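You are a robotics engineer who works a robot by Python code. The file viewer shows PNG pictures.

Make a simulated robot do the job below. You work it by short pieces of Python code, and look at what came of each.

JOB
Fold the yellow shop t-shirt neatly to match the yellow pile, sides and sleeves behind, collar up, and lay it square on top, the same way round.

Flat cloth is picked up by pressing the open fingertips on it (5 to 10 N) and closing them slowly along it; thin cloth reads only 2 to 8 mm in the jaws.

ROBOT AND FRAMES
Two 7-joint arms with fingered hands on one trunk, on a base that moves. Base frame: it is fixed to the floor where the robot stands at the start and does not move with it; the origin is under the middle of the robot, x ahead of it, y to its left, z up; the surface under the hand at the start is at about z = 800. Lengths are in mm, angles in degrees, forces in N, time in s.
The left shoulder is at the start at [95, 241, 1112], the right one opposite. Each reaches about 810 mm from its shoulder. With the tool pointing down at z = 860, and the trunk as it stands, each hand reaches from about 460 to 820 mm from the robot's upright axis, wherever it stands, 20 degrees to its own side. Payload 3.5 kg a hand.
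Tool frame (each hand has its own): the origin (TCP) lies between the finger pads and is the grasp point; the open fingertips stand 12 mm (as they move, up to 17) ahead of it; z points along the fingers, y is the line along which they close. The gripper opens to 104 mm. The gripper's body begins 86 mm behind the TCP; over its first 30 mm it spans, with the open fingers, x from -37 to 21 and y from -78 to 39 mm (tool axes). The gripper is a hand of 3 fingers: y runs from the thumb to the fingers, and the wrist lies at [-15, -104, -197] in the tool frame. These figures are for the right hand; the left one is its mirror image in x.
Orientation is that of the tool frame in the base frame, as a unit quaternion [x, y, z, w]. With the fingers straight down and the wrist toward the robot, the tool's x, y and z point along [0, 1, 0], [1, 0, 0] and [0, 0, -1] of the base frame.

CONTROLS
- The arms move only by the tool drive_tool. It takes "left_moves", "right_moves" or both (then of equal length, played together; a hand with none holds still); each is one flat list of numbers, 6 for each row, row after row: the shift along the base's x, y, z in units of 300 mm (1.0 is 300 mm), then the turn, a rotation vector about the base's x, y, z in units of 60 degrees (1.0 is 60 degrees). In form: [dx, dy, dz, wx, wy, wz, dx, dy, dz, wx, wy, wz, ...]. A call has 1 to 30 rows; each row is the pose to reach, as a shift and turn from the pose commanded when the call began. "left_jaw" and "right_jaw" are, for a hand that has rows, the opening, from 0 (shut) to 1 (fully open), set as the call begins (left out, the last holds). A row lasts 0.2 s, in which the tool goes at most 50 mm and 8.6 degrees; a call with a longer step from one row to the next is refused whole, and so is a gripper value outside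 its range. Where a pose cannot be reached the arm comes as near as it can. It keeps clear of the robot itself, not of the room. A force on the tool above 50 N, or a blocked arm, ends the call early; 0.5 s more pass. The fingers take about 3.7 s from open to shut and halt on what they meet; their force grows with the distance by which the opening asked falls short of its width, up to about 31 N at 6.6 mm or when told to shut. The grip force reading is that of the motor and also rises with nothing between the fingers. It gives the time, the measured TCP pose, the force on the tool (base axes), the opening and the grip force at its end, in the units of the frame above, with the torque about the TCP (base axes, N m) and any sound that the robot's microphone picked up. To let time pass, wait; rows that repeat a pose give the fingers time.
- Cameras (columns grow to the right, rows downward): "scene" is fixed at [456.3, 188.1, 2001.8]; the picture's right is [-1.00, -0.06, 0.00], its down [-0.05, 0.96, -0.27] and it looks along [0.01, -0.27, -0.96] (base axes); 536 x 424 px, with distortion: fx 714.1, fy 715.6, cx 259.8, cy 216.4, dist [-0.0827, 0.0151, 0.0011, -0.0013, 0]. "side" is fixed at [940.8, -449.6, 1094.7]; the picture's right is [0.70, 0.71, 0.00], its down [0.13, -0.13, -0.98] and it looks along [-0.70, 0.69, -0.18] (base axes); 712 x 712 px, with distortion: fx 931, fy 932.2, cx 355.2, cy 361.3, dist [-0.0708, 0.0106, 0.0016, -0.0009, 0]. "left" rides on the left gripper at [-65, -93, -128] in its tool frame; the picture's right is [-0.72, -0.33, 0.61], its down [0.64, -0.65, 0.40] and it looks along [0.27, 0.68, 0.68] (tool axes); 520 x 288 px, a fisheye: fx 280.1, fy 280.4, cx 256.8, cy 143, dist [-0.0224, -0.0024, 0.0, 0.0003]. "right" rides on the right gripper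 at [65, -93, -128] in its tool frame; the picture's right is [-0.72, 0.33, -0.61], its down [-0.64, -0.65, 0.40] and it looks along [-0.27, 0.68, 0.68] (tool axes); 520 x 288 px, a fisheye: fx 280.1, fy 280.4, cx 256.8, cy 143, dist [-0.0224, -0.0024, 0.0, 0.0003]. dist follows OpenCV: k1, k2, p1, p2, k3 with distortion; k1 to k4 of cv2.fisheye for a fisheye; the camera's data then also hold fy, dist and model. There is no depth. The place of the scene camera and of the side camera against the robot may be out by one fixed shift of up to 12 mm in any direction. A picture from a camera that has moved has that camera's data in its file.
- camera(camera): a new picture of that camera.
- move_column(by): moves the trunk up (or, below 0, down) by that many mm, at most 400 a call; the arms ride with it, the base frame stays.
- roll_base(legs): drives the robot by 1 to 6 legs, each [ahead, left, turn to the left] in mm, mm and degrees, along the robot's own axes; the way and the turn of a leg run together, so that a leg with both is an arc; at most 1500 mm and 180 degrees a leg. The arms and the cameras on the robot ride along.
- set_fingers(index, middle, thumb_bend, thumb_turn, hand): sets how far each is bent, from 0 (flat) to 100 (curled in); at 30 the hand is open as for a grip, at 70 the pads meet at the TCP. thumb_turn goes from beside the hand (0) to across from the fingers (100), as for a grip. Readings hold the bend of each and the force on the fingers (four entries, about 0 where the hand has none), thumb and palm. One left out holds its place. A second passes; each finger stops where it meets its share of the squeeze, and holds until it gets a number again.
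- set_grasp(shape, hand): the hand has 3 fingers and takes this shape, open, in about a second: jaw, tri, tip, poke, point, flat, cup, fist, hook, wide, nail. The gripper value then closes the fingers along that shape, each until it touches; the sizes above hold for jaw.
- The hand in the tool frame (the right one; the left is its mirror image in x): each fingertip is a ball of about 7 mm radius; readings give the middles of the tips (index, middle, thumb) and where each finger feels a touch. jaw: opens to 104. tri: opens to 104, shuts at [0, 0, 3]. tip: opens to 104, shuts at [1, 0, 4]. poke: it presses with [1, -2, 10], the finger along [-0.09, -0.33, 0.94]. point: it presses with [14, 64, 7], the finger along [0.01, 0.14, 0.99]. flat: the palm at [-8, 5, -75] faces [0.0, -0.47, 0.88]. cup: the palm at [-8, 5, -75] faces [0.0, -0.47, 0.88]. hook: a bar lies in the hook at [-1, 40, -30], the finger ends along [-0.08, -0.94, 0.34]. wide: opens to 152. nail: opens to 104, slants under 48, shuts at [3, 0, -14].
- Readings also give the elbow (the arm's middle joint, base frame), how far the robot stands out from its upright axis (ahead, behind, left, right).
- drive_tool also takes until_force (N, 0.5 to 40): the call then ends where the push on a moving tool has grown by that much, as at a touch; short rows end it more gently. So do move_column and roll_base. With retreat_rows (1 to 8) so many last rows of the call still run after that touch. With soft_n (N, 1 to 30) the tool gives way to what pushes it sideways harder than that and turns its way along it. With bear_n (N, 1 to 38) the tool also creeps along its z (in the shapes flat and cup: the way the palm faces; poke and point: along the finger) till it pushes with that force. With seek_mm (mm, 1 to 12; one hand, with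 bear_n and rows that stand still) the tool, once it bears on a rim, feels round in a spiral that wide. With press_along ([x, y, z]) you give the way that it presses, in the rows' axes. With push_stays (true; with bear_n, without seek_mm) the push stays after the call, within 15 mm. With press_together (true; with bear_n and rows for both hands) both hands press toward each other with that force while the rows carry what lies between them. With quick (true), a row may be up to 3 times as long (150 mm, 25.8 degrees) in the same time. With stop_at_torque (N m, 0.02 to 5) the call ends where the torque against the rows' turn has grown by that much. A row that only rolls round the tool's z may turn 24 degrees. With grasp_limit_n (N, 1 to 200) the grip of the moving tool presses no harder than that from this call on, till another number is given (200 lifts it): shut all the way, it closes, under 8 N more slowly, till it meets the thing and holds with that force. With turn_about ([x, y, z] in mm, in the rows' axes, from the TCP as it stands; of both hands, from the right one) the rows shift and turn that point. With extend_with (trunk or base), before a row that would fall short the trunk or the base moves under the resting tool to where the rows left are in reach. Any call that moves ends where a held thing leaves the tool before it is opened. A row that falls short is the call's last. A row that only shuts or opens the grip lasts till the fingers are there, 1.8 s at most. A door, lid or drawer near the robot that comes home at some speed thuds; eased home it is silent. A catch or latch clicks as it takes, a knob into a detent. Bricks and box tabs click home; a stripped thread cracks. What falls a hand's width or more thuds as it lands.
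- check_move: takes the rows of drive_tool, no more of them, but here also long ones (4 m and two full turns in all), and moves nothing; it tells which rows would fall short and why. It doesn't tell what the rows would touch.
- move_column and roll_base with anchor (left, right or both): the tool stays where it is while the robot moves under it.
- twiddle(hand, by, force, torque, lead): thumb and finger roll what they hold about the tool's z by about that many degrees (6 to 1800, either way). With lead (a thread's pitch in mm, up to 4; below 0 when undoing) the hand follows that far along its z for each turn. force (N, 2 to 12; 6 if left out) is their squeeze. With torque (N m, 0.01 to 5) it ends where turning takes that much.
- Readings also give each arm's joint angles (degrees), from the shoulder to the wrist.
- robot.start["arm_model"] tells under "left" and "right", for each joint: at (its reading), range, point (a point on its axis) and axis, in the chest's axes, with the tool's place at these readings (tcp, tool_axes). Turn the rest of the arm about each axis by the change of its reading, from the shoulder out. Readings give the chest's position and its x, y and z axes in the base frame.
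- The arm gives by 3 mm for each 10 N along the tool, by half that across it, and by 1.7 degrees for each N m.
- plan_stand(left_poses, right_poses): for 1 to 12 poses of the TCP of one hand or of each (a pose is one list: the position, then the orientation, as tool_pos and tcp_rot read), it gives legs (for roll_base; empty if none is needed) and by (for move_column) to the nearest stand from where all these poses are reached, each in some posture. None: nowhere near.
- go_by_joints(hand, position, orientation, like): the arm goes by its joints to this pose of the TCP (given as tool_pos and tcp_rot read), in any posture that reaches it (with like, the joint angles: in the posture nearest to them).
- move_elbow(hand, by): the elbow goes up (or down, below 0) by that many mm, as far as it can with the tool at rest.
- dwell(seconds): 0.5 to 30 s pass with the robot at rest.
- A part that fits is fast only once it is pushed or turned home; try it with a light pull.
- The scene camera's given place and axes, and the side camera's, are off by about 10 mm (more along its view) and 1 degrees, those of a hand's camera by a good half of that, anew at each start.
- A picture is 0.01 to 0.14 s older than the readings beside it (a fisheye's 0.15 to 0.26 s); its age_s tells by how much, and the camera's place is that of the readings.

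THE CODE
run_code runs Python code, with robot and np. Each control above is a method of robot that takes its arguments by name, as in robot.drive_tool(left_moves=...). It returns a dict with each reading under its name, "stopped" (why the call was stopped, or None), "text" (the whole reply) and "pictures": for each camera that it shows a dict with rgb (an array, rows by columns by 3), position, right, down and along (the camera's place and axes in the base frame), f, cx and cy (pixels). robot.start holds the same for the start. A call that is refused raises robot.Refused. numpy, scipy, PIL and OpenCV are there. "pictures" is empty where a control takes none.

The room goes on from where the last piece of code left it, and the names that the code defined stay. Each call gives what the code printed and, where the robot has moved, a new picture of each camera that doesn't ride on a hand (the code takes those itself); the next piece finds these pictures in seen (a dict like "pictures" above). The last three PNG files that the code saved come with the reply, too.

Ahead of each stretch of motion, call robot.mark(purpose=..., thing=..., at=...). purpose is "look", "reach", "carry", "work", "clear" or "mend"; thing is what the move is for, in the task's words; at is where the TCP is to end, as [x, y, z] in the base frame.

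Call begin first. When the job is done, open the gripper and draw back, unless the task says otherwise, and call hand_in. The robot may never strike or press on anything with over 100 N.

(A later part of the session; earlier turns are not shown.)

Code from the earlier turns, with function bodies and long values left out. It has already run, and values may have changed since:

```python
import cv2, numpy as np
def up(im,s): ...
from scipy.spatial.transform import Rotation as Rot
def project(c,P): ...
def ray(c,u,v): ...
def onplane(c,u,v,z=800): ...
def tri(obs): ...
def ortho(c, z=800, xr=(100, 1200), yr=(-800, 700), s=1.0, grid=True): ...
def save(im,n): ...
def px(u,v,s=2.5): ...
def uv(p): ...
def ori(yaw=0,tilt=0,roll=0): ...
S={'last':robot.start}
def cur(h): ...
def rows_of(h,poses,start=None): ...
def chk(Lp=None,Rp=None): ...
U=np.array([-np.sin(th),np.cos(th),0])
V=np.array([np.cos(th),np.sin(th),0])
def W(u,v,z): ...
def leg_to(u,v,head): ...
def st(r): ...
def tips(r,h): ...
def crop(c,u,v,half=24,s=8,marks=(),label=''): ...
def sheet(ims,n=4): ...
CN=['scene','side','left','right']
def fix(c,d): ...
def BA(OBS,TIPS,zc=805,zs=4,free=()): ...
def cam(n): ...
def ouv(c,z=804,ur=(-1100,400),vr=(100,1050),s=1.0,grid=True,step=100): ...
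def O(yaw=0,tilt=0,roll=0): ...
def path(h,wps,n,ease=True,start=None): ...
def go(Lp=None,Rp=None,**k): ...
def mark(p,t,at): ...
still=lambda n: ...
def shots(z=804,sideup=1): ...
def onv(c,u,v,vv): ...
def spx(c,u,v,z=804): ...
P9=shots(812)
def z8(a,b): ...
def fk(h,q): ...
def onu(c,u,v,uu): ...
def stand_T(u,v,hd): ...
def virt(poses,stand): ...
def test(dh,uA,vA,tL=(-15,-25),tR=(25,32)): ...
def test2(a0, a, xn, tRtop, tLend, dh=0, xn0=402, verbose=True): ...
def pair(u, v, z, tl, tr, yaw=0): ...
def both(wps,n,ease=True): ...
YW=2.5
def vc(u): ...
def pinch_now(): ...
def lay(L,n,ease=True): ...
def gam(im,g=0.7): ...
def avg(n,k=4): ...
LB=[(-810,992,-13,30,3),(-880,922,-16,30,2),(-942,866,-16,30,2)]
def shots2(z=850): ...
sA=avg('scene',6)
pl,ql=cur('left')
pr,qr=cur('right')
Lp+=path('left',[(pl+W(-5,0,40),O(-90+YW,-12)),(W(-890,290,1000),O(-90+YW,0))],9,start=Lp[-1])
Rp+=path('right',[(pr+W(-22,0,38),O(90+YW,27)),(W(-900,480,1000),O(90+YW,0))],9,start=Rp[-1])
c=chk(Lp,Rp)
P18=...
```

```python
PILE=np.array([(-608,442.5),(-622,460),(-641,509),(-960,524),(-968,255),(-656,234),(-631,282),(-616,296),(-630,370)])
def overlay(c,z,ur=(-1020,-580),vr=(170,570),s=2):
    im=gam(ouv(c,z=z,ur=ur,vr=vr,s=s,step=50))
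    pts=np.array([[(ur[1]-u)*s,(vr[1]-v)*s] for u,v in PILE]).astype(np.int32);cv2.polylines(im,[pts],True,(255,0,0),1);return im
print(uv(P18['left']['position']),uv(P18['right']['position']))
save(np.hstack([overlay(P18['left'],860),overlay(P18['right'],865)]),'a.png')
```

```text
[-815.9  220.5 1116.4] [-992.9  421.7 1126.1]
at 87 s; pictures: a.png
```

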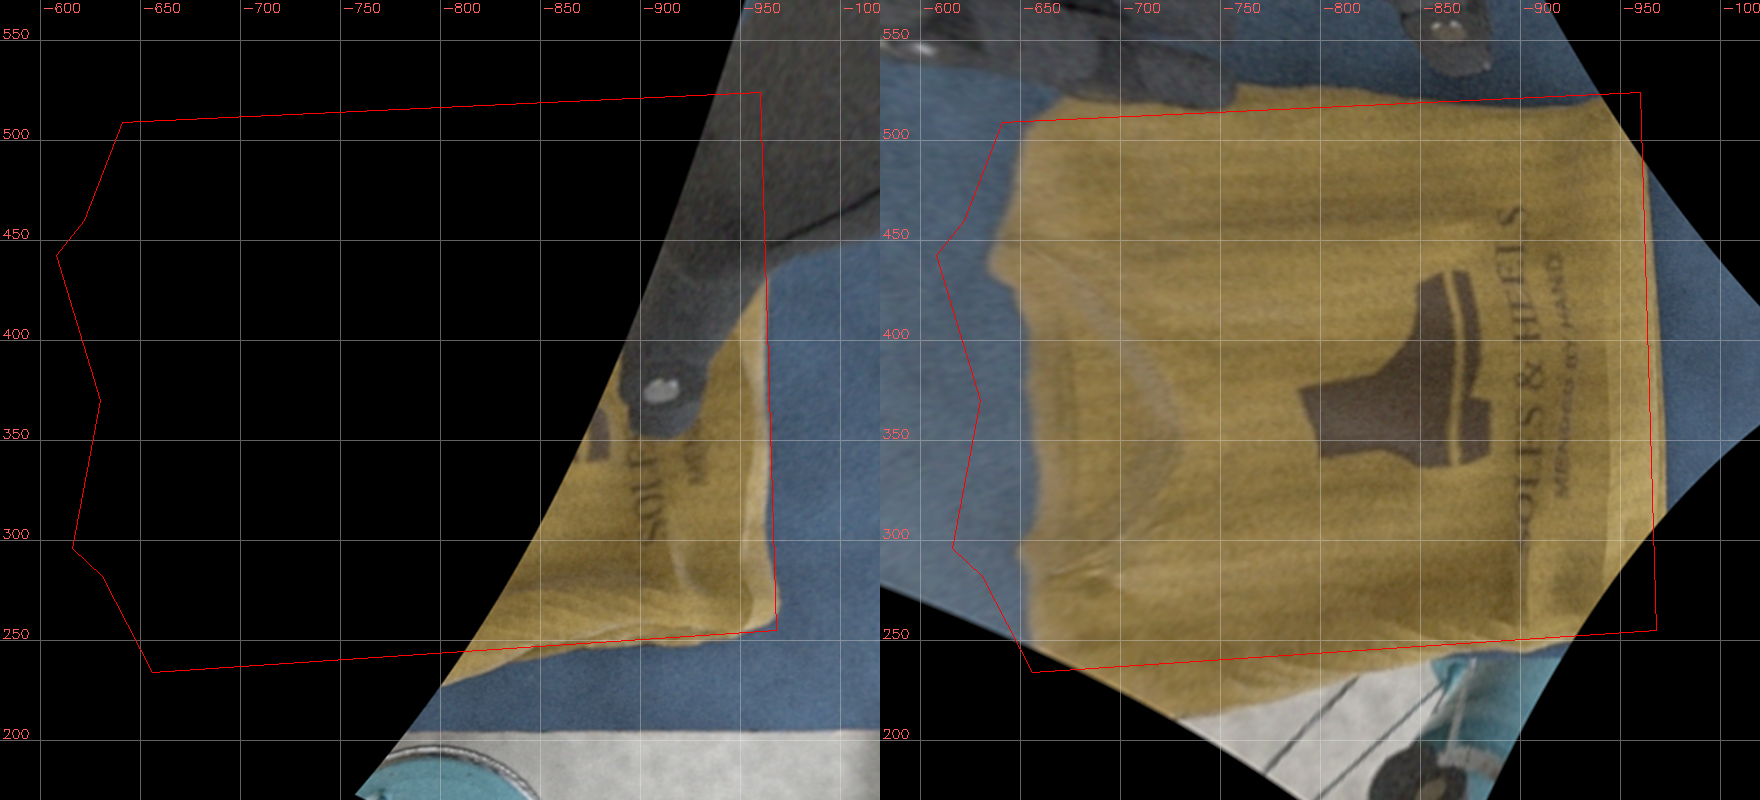

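```python
G=150;PL=np.array([0,0,3.]);PR=np.array([0,0,3.]);YW2=3.5
seq=[(-700,370,930,0,0),(-660,369,850,0,0),(-675,370,950,0,0),(-760,375,1075,0,0),(-925,384,1140,0,10),(-850,380,1060,8,0),(-740,373,940,18,-10),(-655,369,862,25,-20)]
ps=[pair(*w,YW2) for w in seq]
chk([p[0] for p in ps],[p[1] for p in ps])
```

```text
every row is in reach
left fingertips at the last pose, as now bent (base frame): [[491.0, -563.0, 874.0], [506.0, -556.0, 873.0], [475.0, -508.0, 848.0]]
right fingertips at the last pose, as now bent (base frame): [[609.0, -454.0, 850.0], [625.0, -449.0, 851.0], [636.0, -507.0, 873.0]]
at 87 s; pictures: scene, side
```

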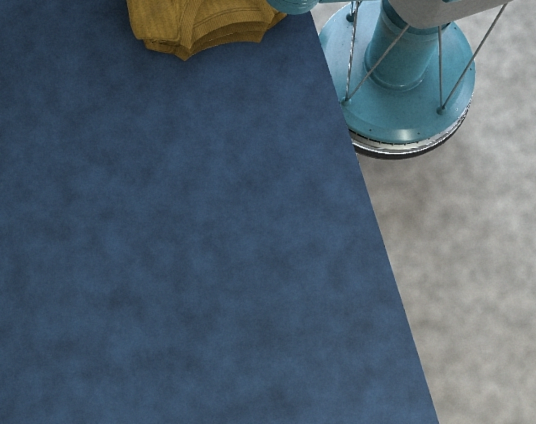

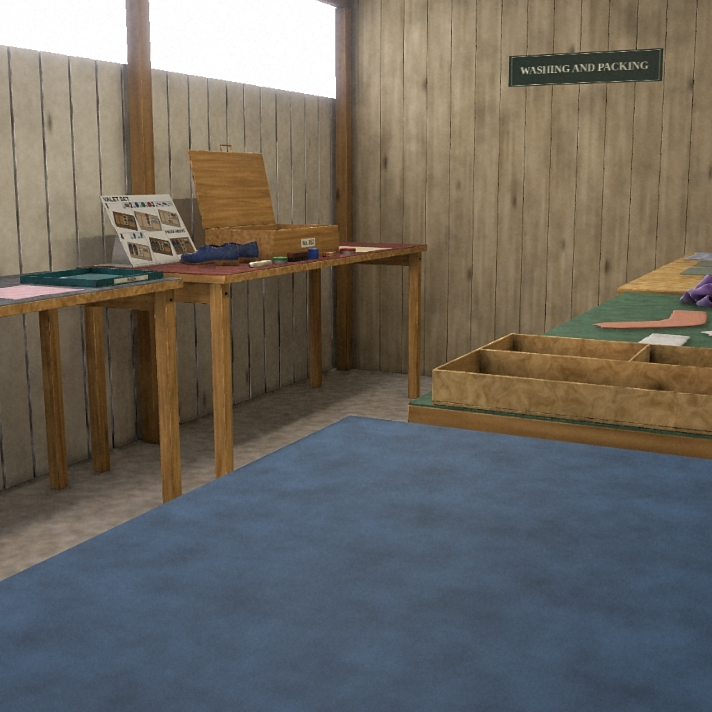

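```python
mark('mend','yellow t-shirt',pair(-660,369,850,0,0,YW2)[0][0])
Lp,Rp=both([(-760,375,965,0,0,YW2),(-660,369,890,0,0,YW2)],11)
c=chk(Lp,Rp)
if 'every row is in reach' in c['text']:
    r=go(Lp,Rp,left_jaw=0.49,right_jaw=0.49)
    P19={c:avg(c,2) for c in ('scene','left','right')}
    save(gam(np.vstack([up(P19['left']['rgb'],2.6),up(P19['right']['rgb'],2.6)])),'h.png')
    save(np.hstack([overlay(P19['left'],850),overlay(P19['right'],850)]),'a.png')
```

```text
every row is in reach
left fingertips at the last pose, as now bent (base frame): [[493.0, -570.0, 889.0], [509.0, -563.0, 888.0], [476.0, -510.0, 889.0]]
right fingertips at the last pose, as now bent (base frame): [[610.0, -457.0, 889.0], [626.0, -452.0, 889.0], [639.0, -513.0, 890.0]]
t 89.8 stopped None
  left uvz [-664.4  294.   892.3] F(uvz) [-0.2  0.5 -0.4] w 50.3 g 0.0 ff [0.0, 0.0, 0.0, 0.0, 0.0, 0.0]
  right uvz [-655.6  443.6  892.9] F(uvz) [ 0.1 -0.4  0. ] w 49.7 g 0.0 ff [0.1, 0.0, 0.1, 0.0, 0.1, 0.0]
at 90 s; pictures: scene, side, h.png, a.png
```

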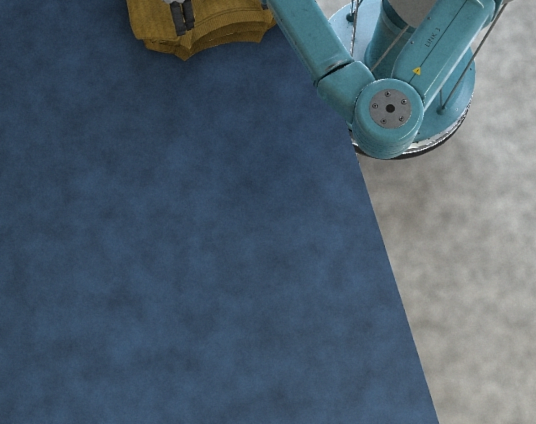

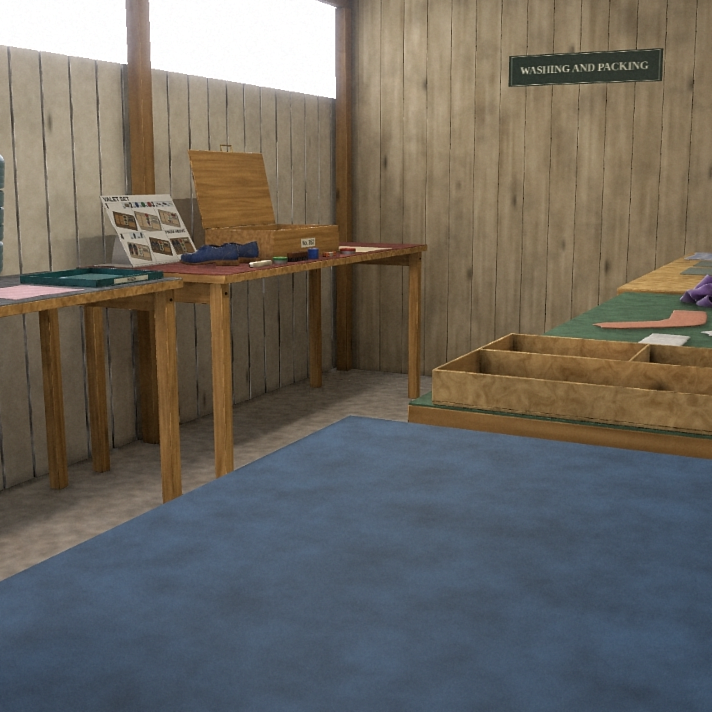

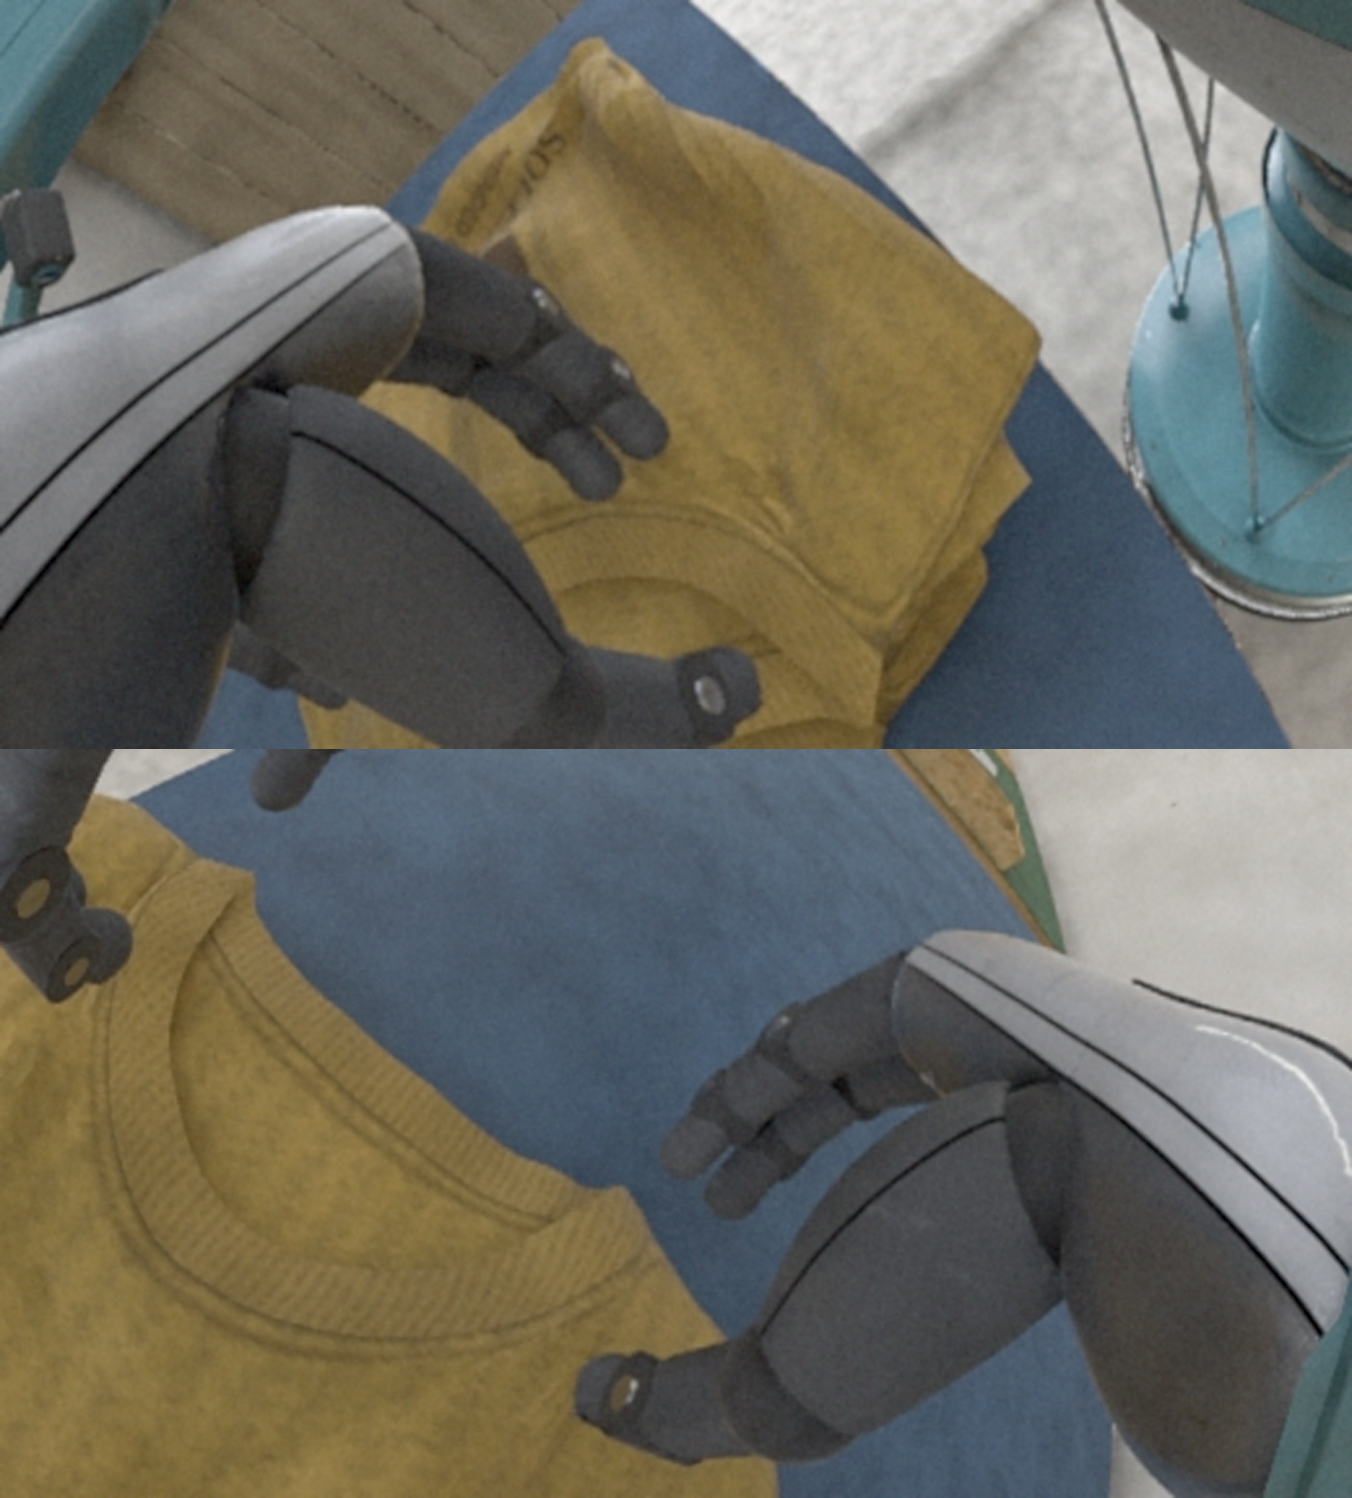

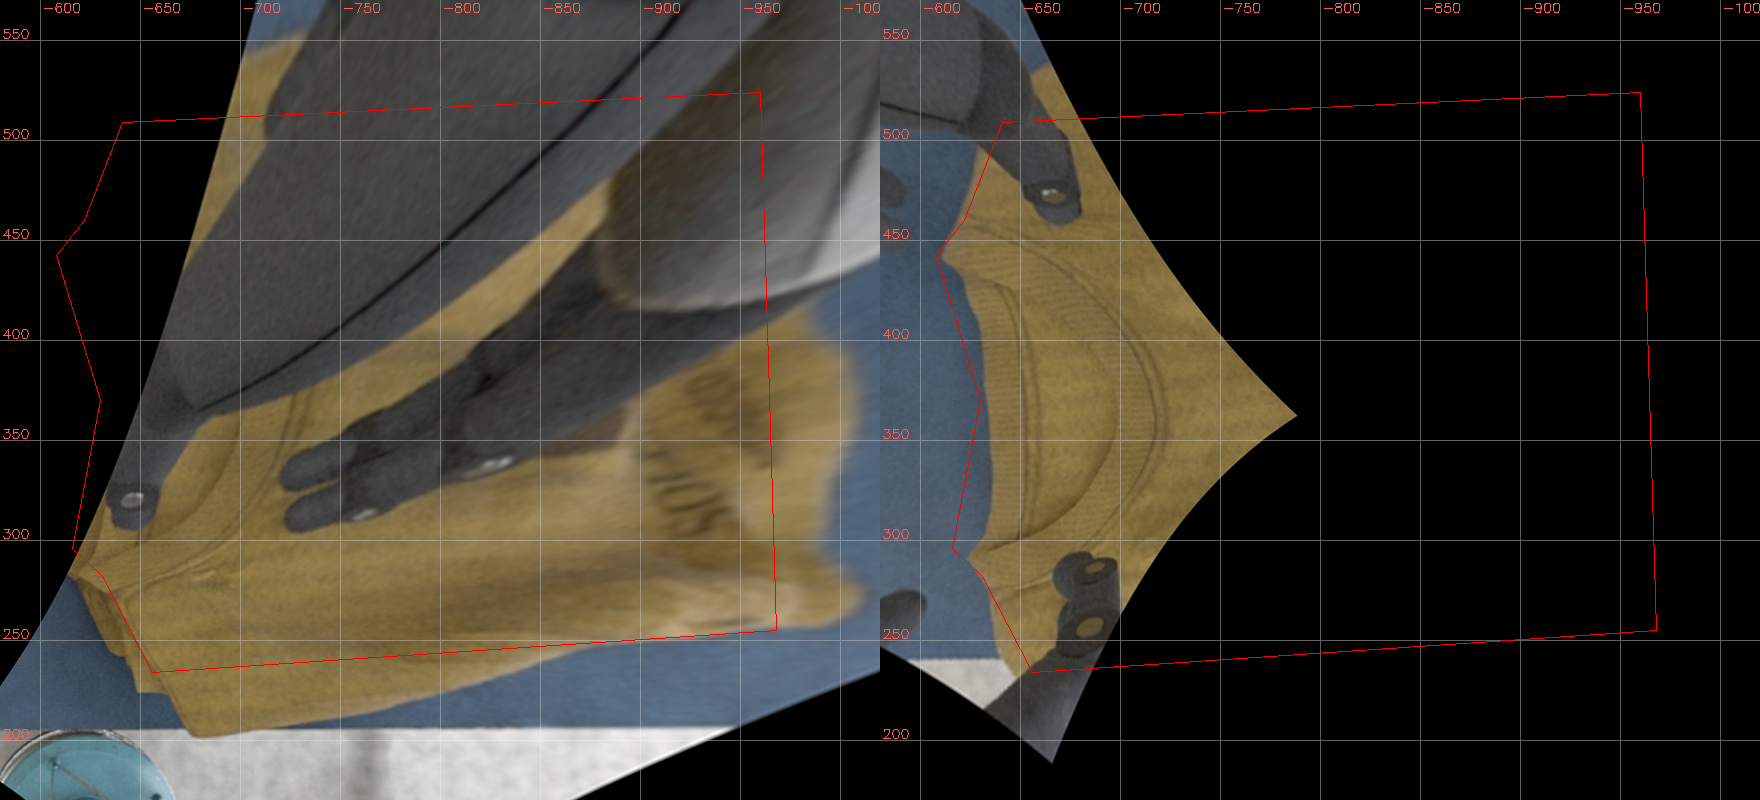

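```python
YW2=4.5
Lp,Rp=both([(-664,368,866,0,0,YW2)],3,False)
go(Lp,Rp)
r=st(robot.drive_tool(left_moves=still(9),right_moves=still(9),bear_n=8))
print(r['left_fingertips'],r['right_fingertips'],r['left_wrist_torque'],r['right_wrist_torque'])
P20={c:cam(c) for c in ('scene','left','right')}
save(gam(np.vstack([up(P20['left']['rgb'],2.2),up(P20['right']['rgb'],2.2)])),'h.png')
```

```text
t 91.0 stopped None
  left uvz [-669.7  293.6  869.2] F(uvz) [ 0.3  0.5 -0.3] w 50.3 g 0.1 ff [0.1, 0.1, 0.1, 0.0, 0.1, 0.1]
  right uvz [-658.6  443.5  868.7] F(uvz) [ 0.3 -0.   0. ] w 49.7 g 0.0 ff [0.0, 0.0, 0.1, 0.0, 0.0, 0.0]
t 93.3 stopped None
  left uvz [-670.5  293.8  847.3] F(uvz) [0.1 0.8 3.8] w 50.3 g 0.0 ff [0.1, 0.0, 0.0, 0.1, 0.0, 0.1]
  right uvz [-658.2  443.2  848.9] F(uvz) [-0.2 -0.1  4.1] w 50.5 g 0.1 ff [0.0, 0.0, 0.0, 0.0, 0.1, 0.1]
[[-6.7, 32.8, 5.8], [11.1, 32.7, 3.9], [-0.2, -32.8, 2.9]] [[5.4, 31.7, 3.8], [-10.4, 32.4, 4.0], [0.0, -33.6, 2.8]] [-0.1, 0.03, 0.0] [-0.12, 0.01, -0.01]
at 93 s; pictures: scene, side, h.png
```

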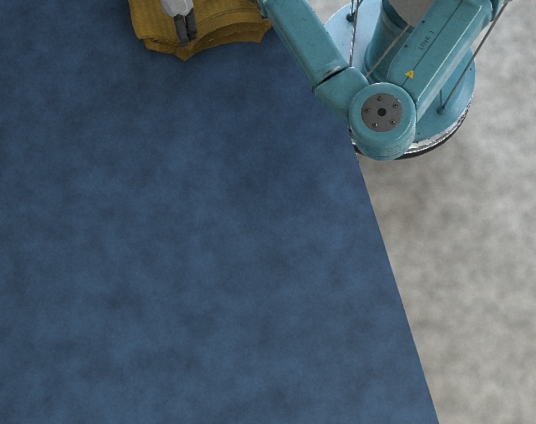

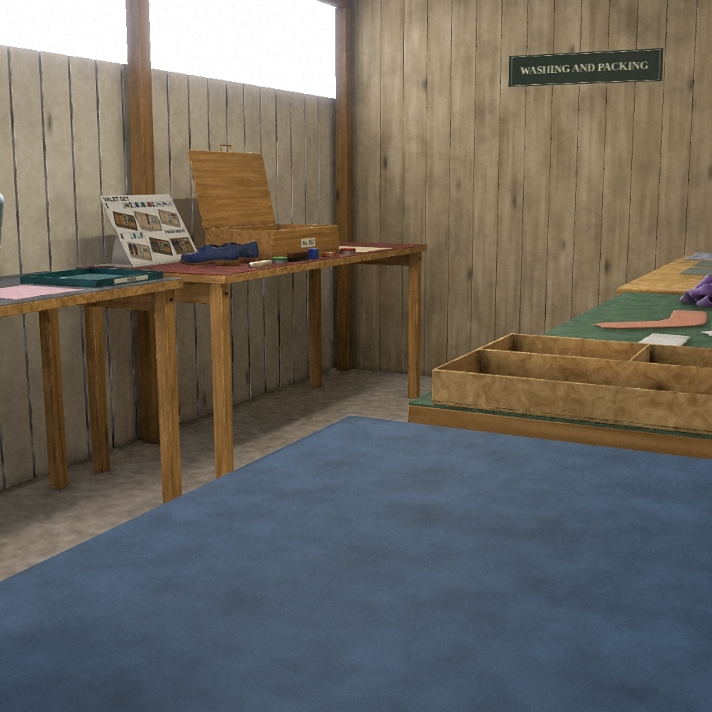

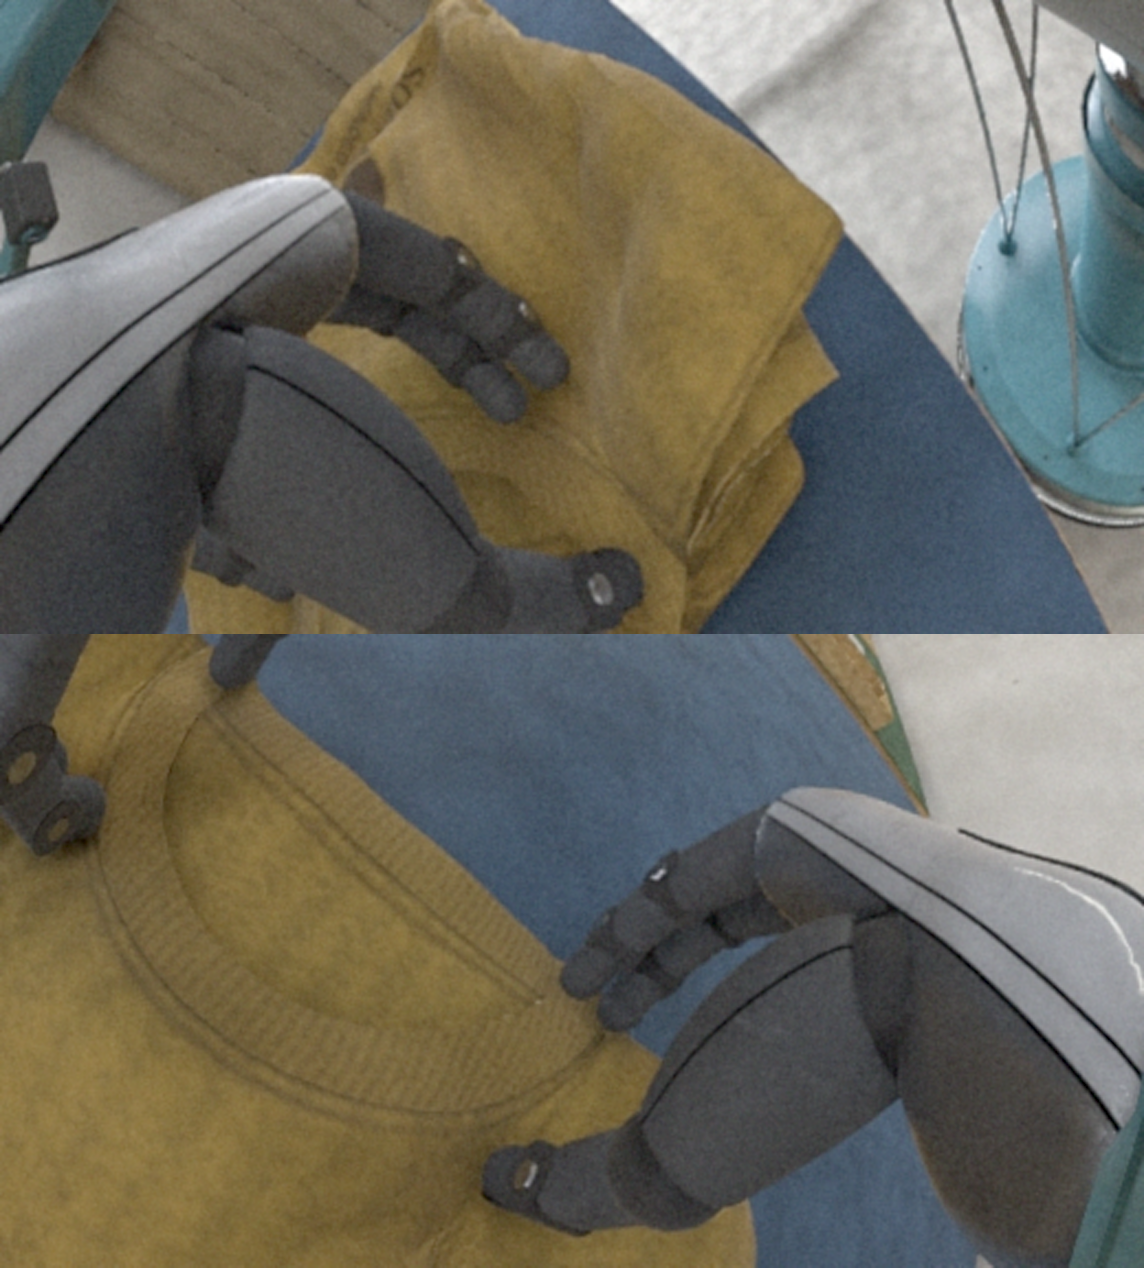

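```python
def tilt_about(h,off,ang,n):
    p,q=cur(h);piv=p+q.apply(off);ax=Rot.from_euler('z',YW2,degrees=True).apply(V)
    out=[]
    for k in range(1,n+1):
        Rk=Rot.from_rotvec(-ax*np.radians(ang*k/n));out.append((piv+Rk.apply(p-piv),Rk*q))
    return out
Lp=tilt_about('left',[0,33,11],9,4);Rp=tilt_about('right',[0,-33,11],9,4)
print(uv(Lp[-1][0]),uv(Lp[-1][1].apply([0,0,100])),uv(Rp[-1][0]),uv(Rp[-1][1].apply([0,0,100])))
assert Lp[-1][1].apply([0,0,1])@U<0
r=go(Lp+[Lp[-1]]*4,Rp+[Rp[-1]]*4,bear_n=8)
print(r['left_fingertips'],r['right_fingertips'],uv(np.array(r['left_wrist_torque'])*1000),uv(np.array(r['right_wrist_torque'])*1000))
print([uv(t) for t in tips(r,'left')],[uv(t) for t in tips(r,'right')])
P20={c:cam(c) for c in ('scene','left','right')}
save(gam(np.vstack([up(P20['left']['rgb'],2.2),up(P20['right']['rgb'],2.2)])),'h.png')
```

```text
[-669.2  293.7  842. ] [-16.    1.6 -98.7] [-656.9  443.1  843.6] [-16.3   1.8 -98.7]
t 95.5 stopped None
  left uvz [-669.   293.2  836.7] F(uvz) [0.1 1.1 5.4] w 50.8 g 0.1 ff [0.1, 0.0, 0.1, 0.1, 0.0, 0.0]
  right uvz [-657.1  443.1  838.5] F(uvz) [ 0.2 -1.   5.3] w 50.5 g 0.0 ff [0.0, 0.0, 0.0, 0.1, 0.0, 0.1]
[[-5.8, 31.6, 4.2], [11.6, 31.8, 3.8], [-0.2, -34.2, 2.9]] [[5.1, 32.1, 4.3], [-10.4, 32.4, 4.0], [0.2, -33.4, 3.5]] [ 63.6  94.6 -60. ] [  6.5  44.2 -50. ]
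[array([-701.3,  289.9,  837.5]), array([-700. ,  307.3,  838. ]), array([-635.8,  290.4,  828.5])] [array([-626.5,  435.7,  829.3]), array([-625. ,  451.1,  829.6]), array([-690.5,  445.6,  840.1])]
at 96 s; pictures: scene, side, h.png
```

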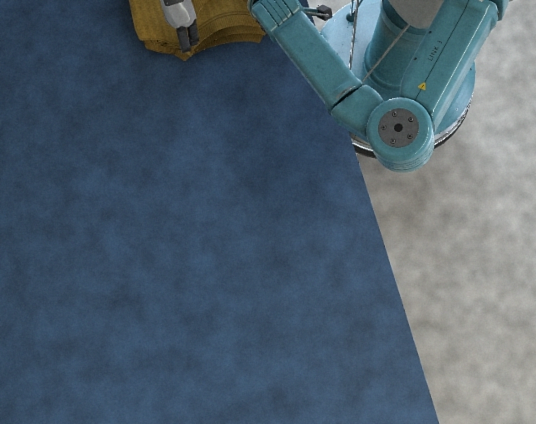

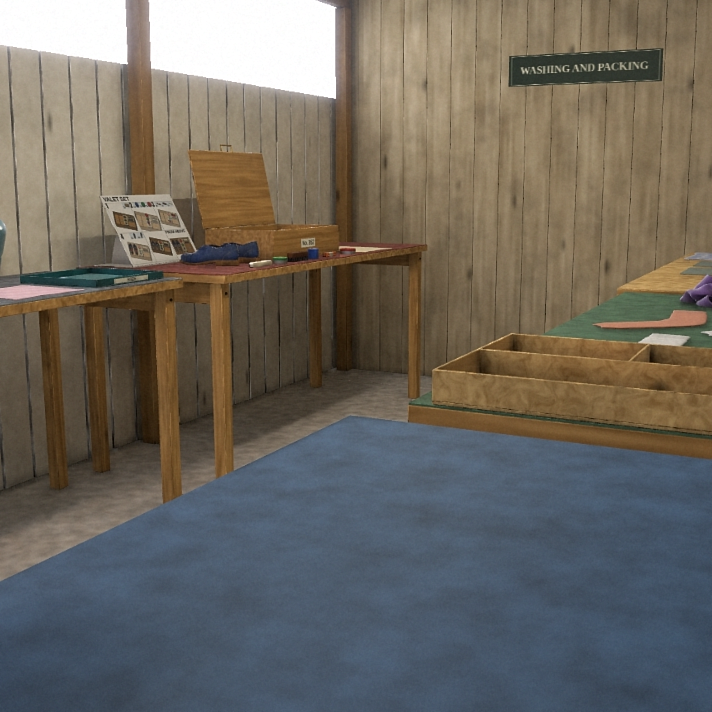

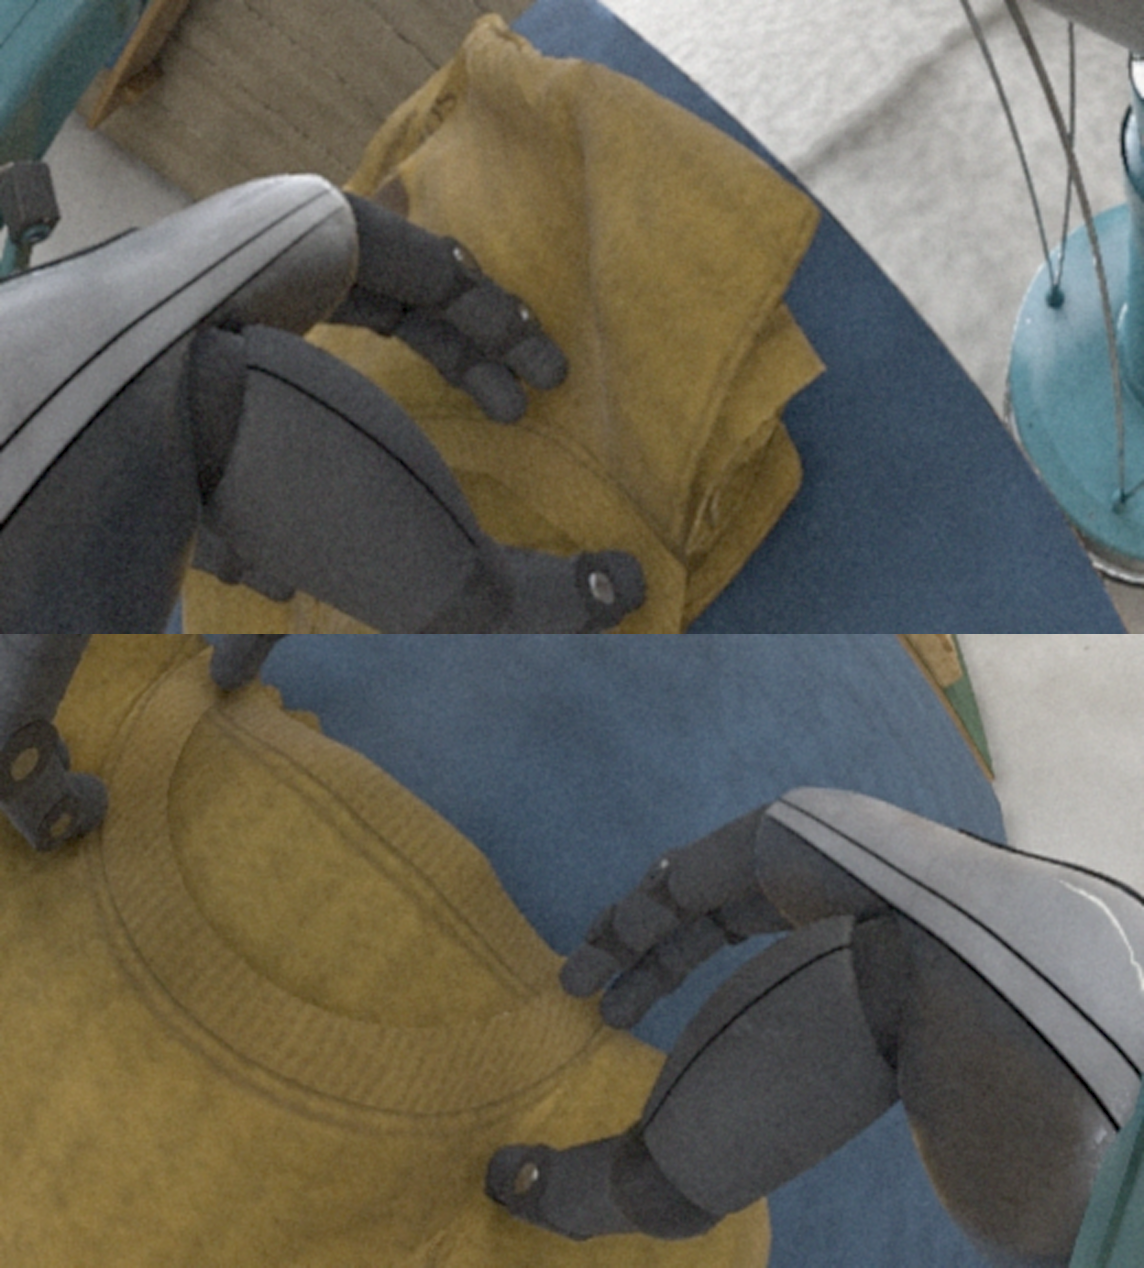

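```python
r=st(robot.drive_tool(left_moves=still(10),right_moves=still(10),bear_n=6,left_jaw=0,right_jaw=0))
print(r['left_fingertips'],r['right_fingertips'])
def hshots():
    P={c:cam(c) for c in ('scene','left','right')}
    save(gam(np.vstack([up(P['left']['rgb'],2.2),up(P['right']['rgb'],2.2)])),'h.png')
    save(gam(up(P['scene']['rgb'][0:80,110:320],5)),'a.png')
    return P
P21=hshots()
```

```text
t 104.3 stopped None
  left uvz [-668.9  293.5  834.9] F(uvz) [1.1 0.7 5.9] w 0.0 g 31.0 ff [0.0, 0.0, 0.0, 0.1, 0.1, 0.0]
  right uvz [-656.9  442.7  833.3] F(uvz) [2.2 0.1 5.3] w 0.0 g 31.3 ff [0.0, 0.1, 0.1, 0.1, 0.0, 0.1]
[[-5.8, -0.4, 3.5], [11.7, 1.8, 4.2], [-0.3, -15.0, 3.5]] [[7.3, 5.6, 2.6], [-9.6, 3.9, 2.8], [-1.4, 4.3, 0.2]]
at 105 s; pictures: scene, side, h.png, a.png
```

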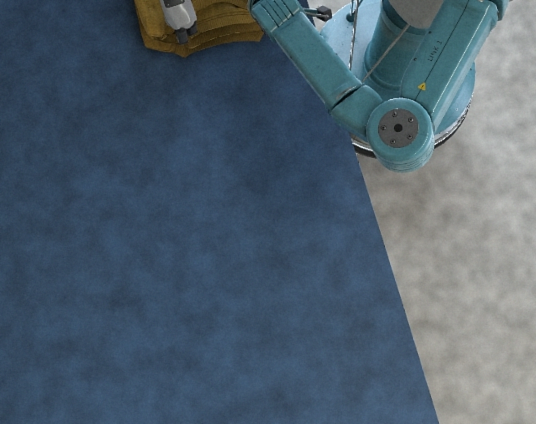

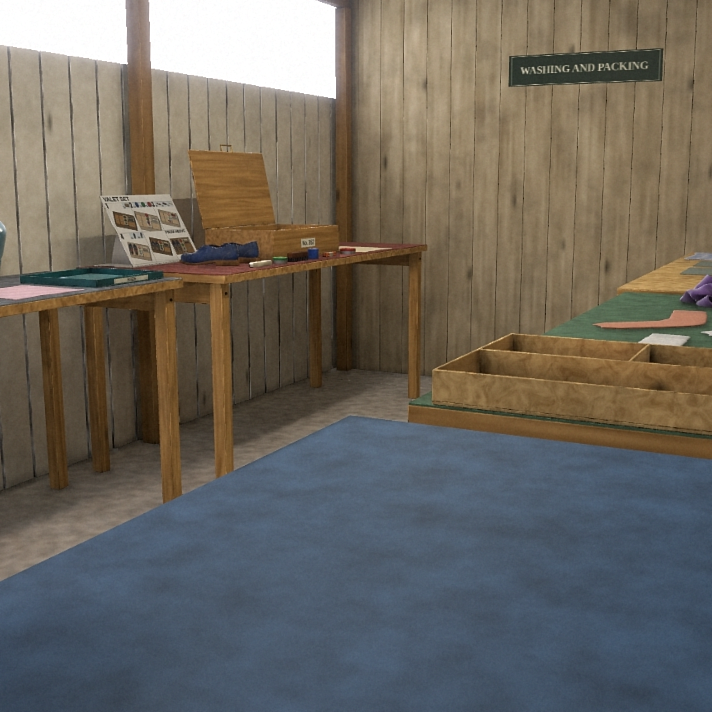

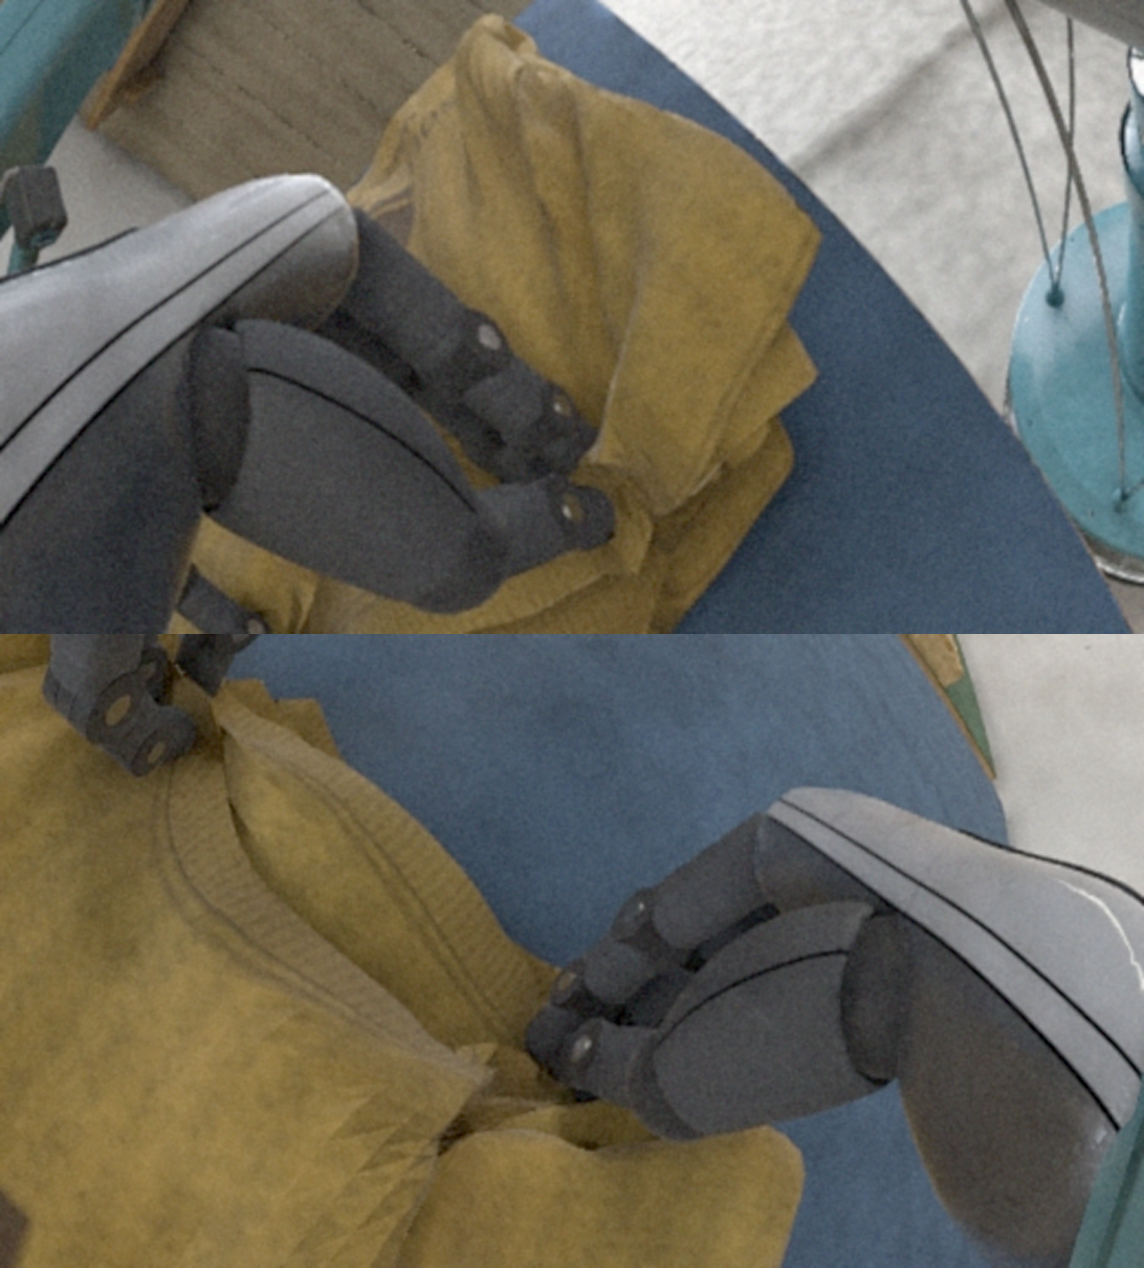

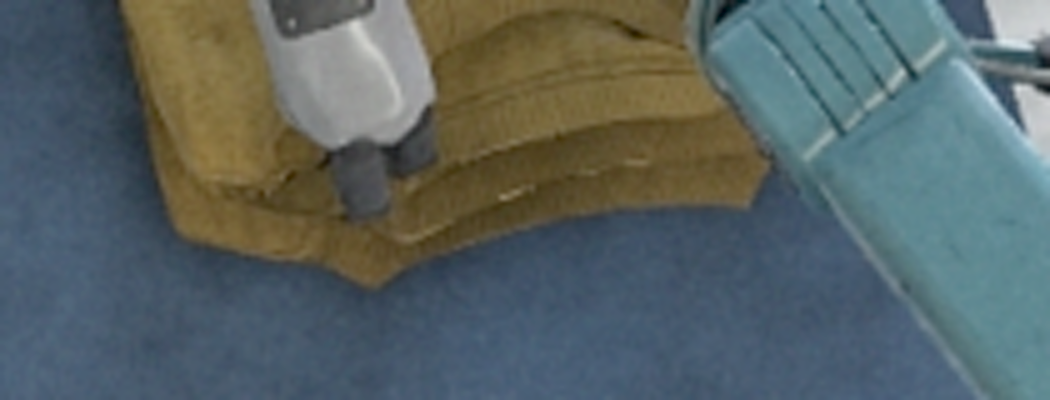

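```python
pl,ql=cur('left');pr,qr=cur('right')
Lp=[(pl+W(0,0,k),ql) for k in (6,13,20,27,34,41)];Rp=[(pr+W(0,0,k),qr) for k in (6,13,20,27,34,41)]
r=go(Lp,Rp);print(r['left_fingertips'],r['right_fingertips'])
P22=hshots()
```

```text
t 107.1 stopped None
  left uvz [-669.5  293.7  873.8] F(uvz) [-0.3  0.5 -0.9] w 0.0 g 31.0 ff [0.1, 0.0, 0.0, 0.1, 0.0, 0.0]
  right uvz [-658.3  442.8  871.5] F(uvz) [ 0.2 -0.2 -0.7] w 0.0 g 25.8 ff [0.0, 0.1, 0.0, 0.1, 0.1, 0.1]
[[-5.8, -0.4, 3.5], [11.1, 0.7, 4.0], [-0.3, -15.0, 3.5]] [[7.3, 5.6, 2.6], [-9.6, 3.9, 2.8], [-1.4, 4.3, 0.2]]
at 107 s; pictures: scene, side, h.png, a.png
```

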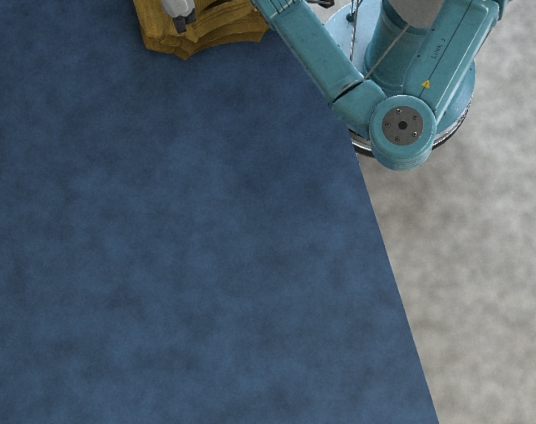

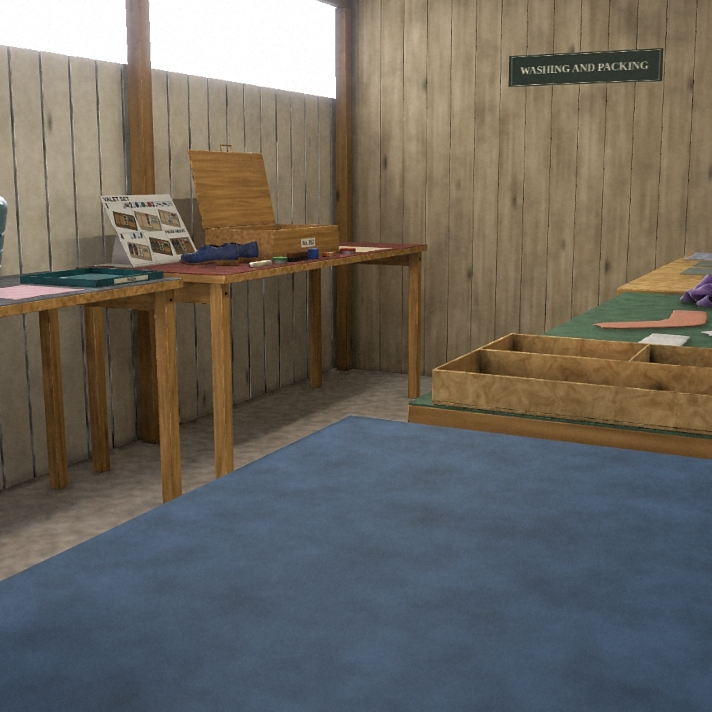

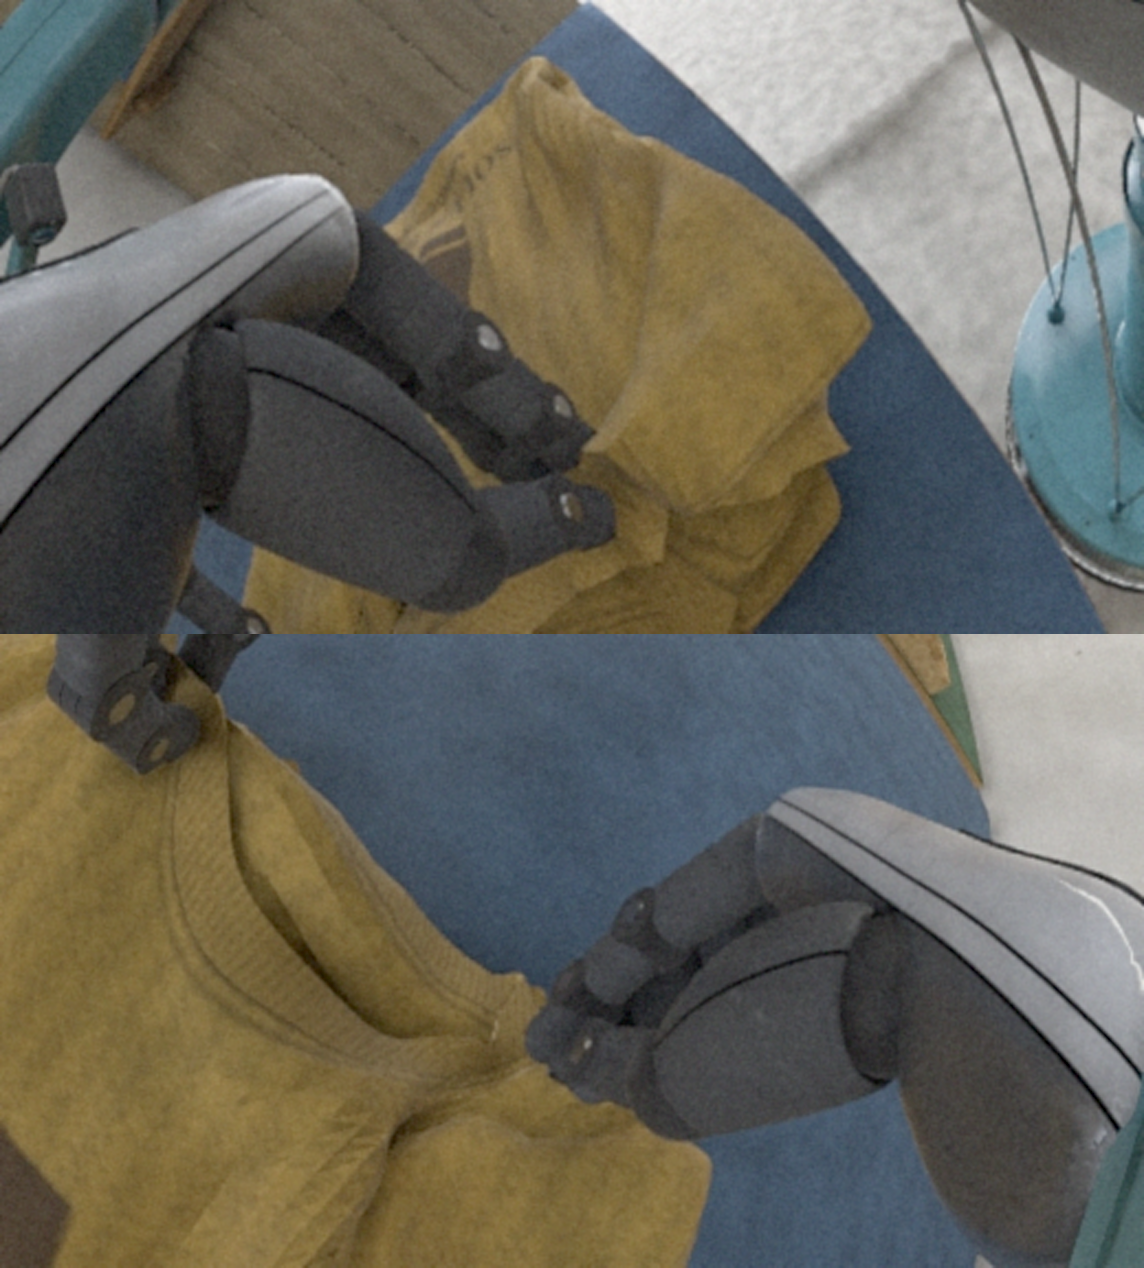

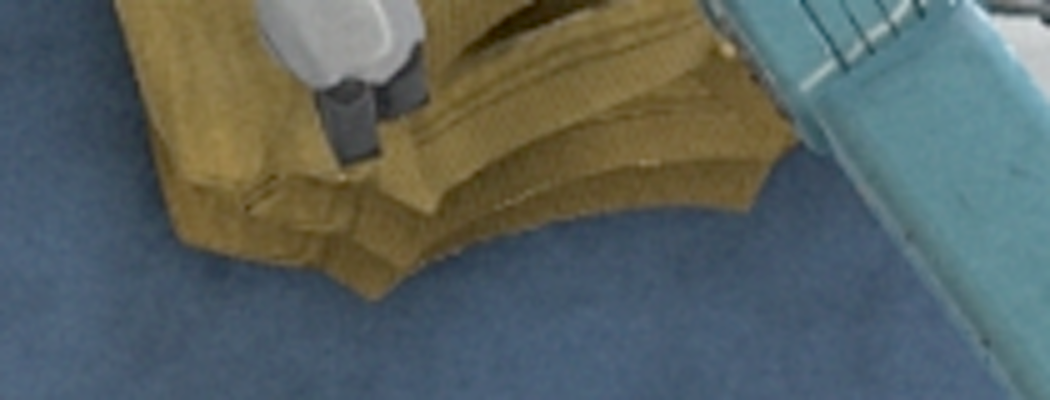

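```python
save(np.hstack([gam(ouv(P22['right'],z=852,ur=(-800,-570),vr=(230,570),s=3,step=20)),gam(ouv(avg('scene',3),z=850,ur=(-800,-570),vr=(230,570),s=3,step=20))]),'a.png')
save(gam(up(avg('left',3)['rgb'][60:,200:460],5),.6),'b.png')
```

```text
at 107 s; pictures: a.png, b.png
```

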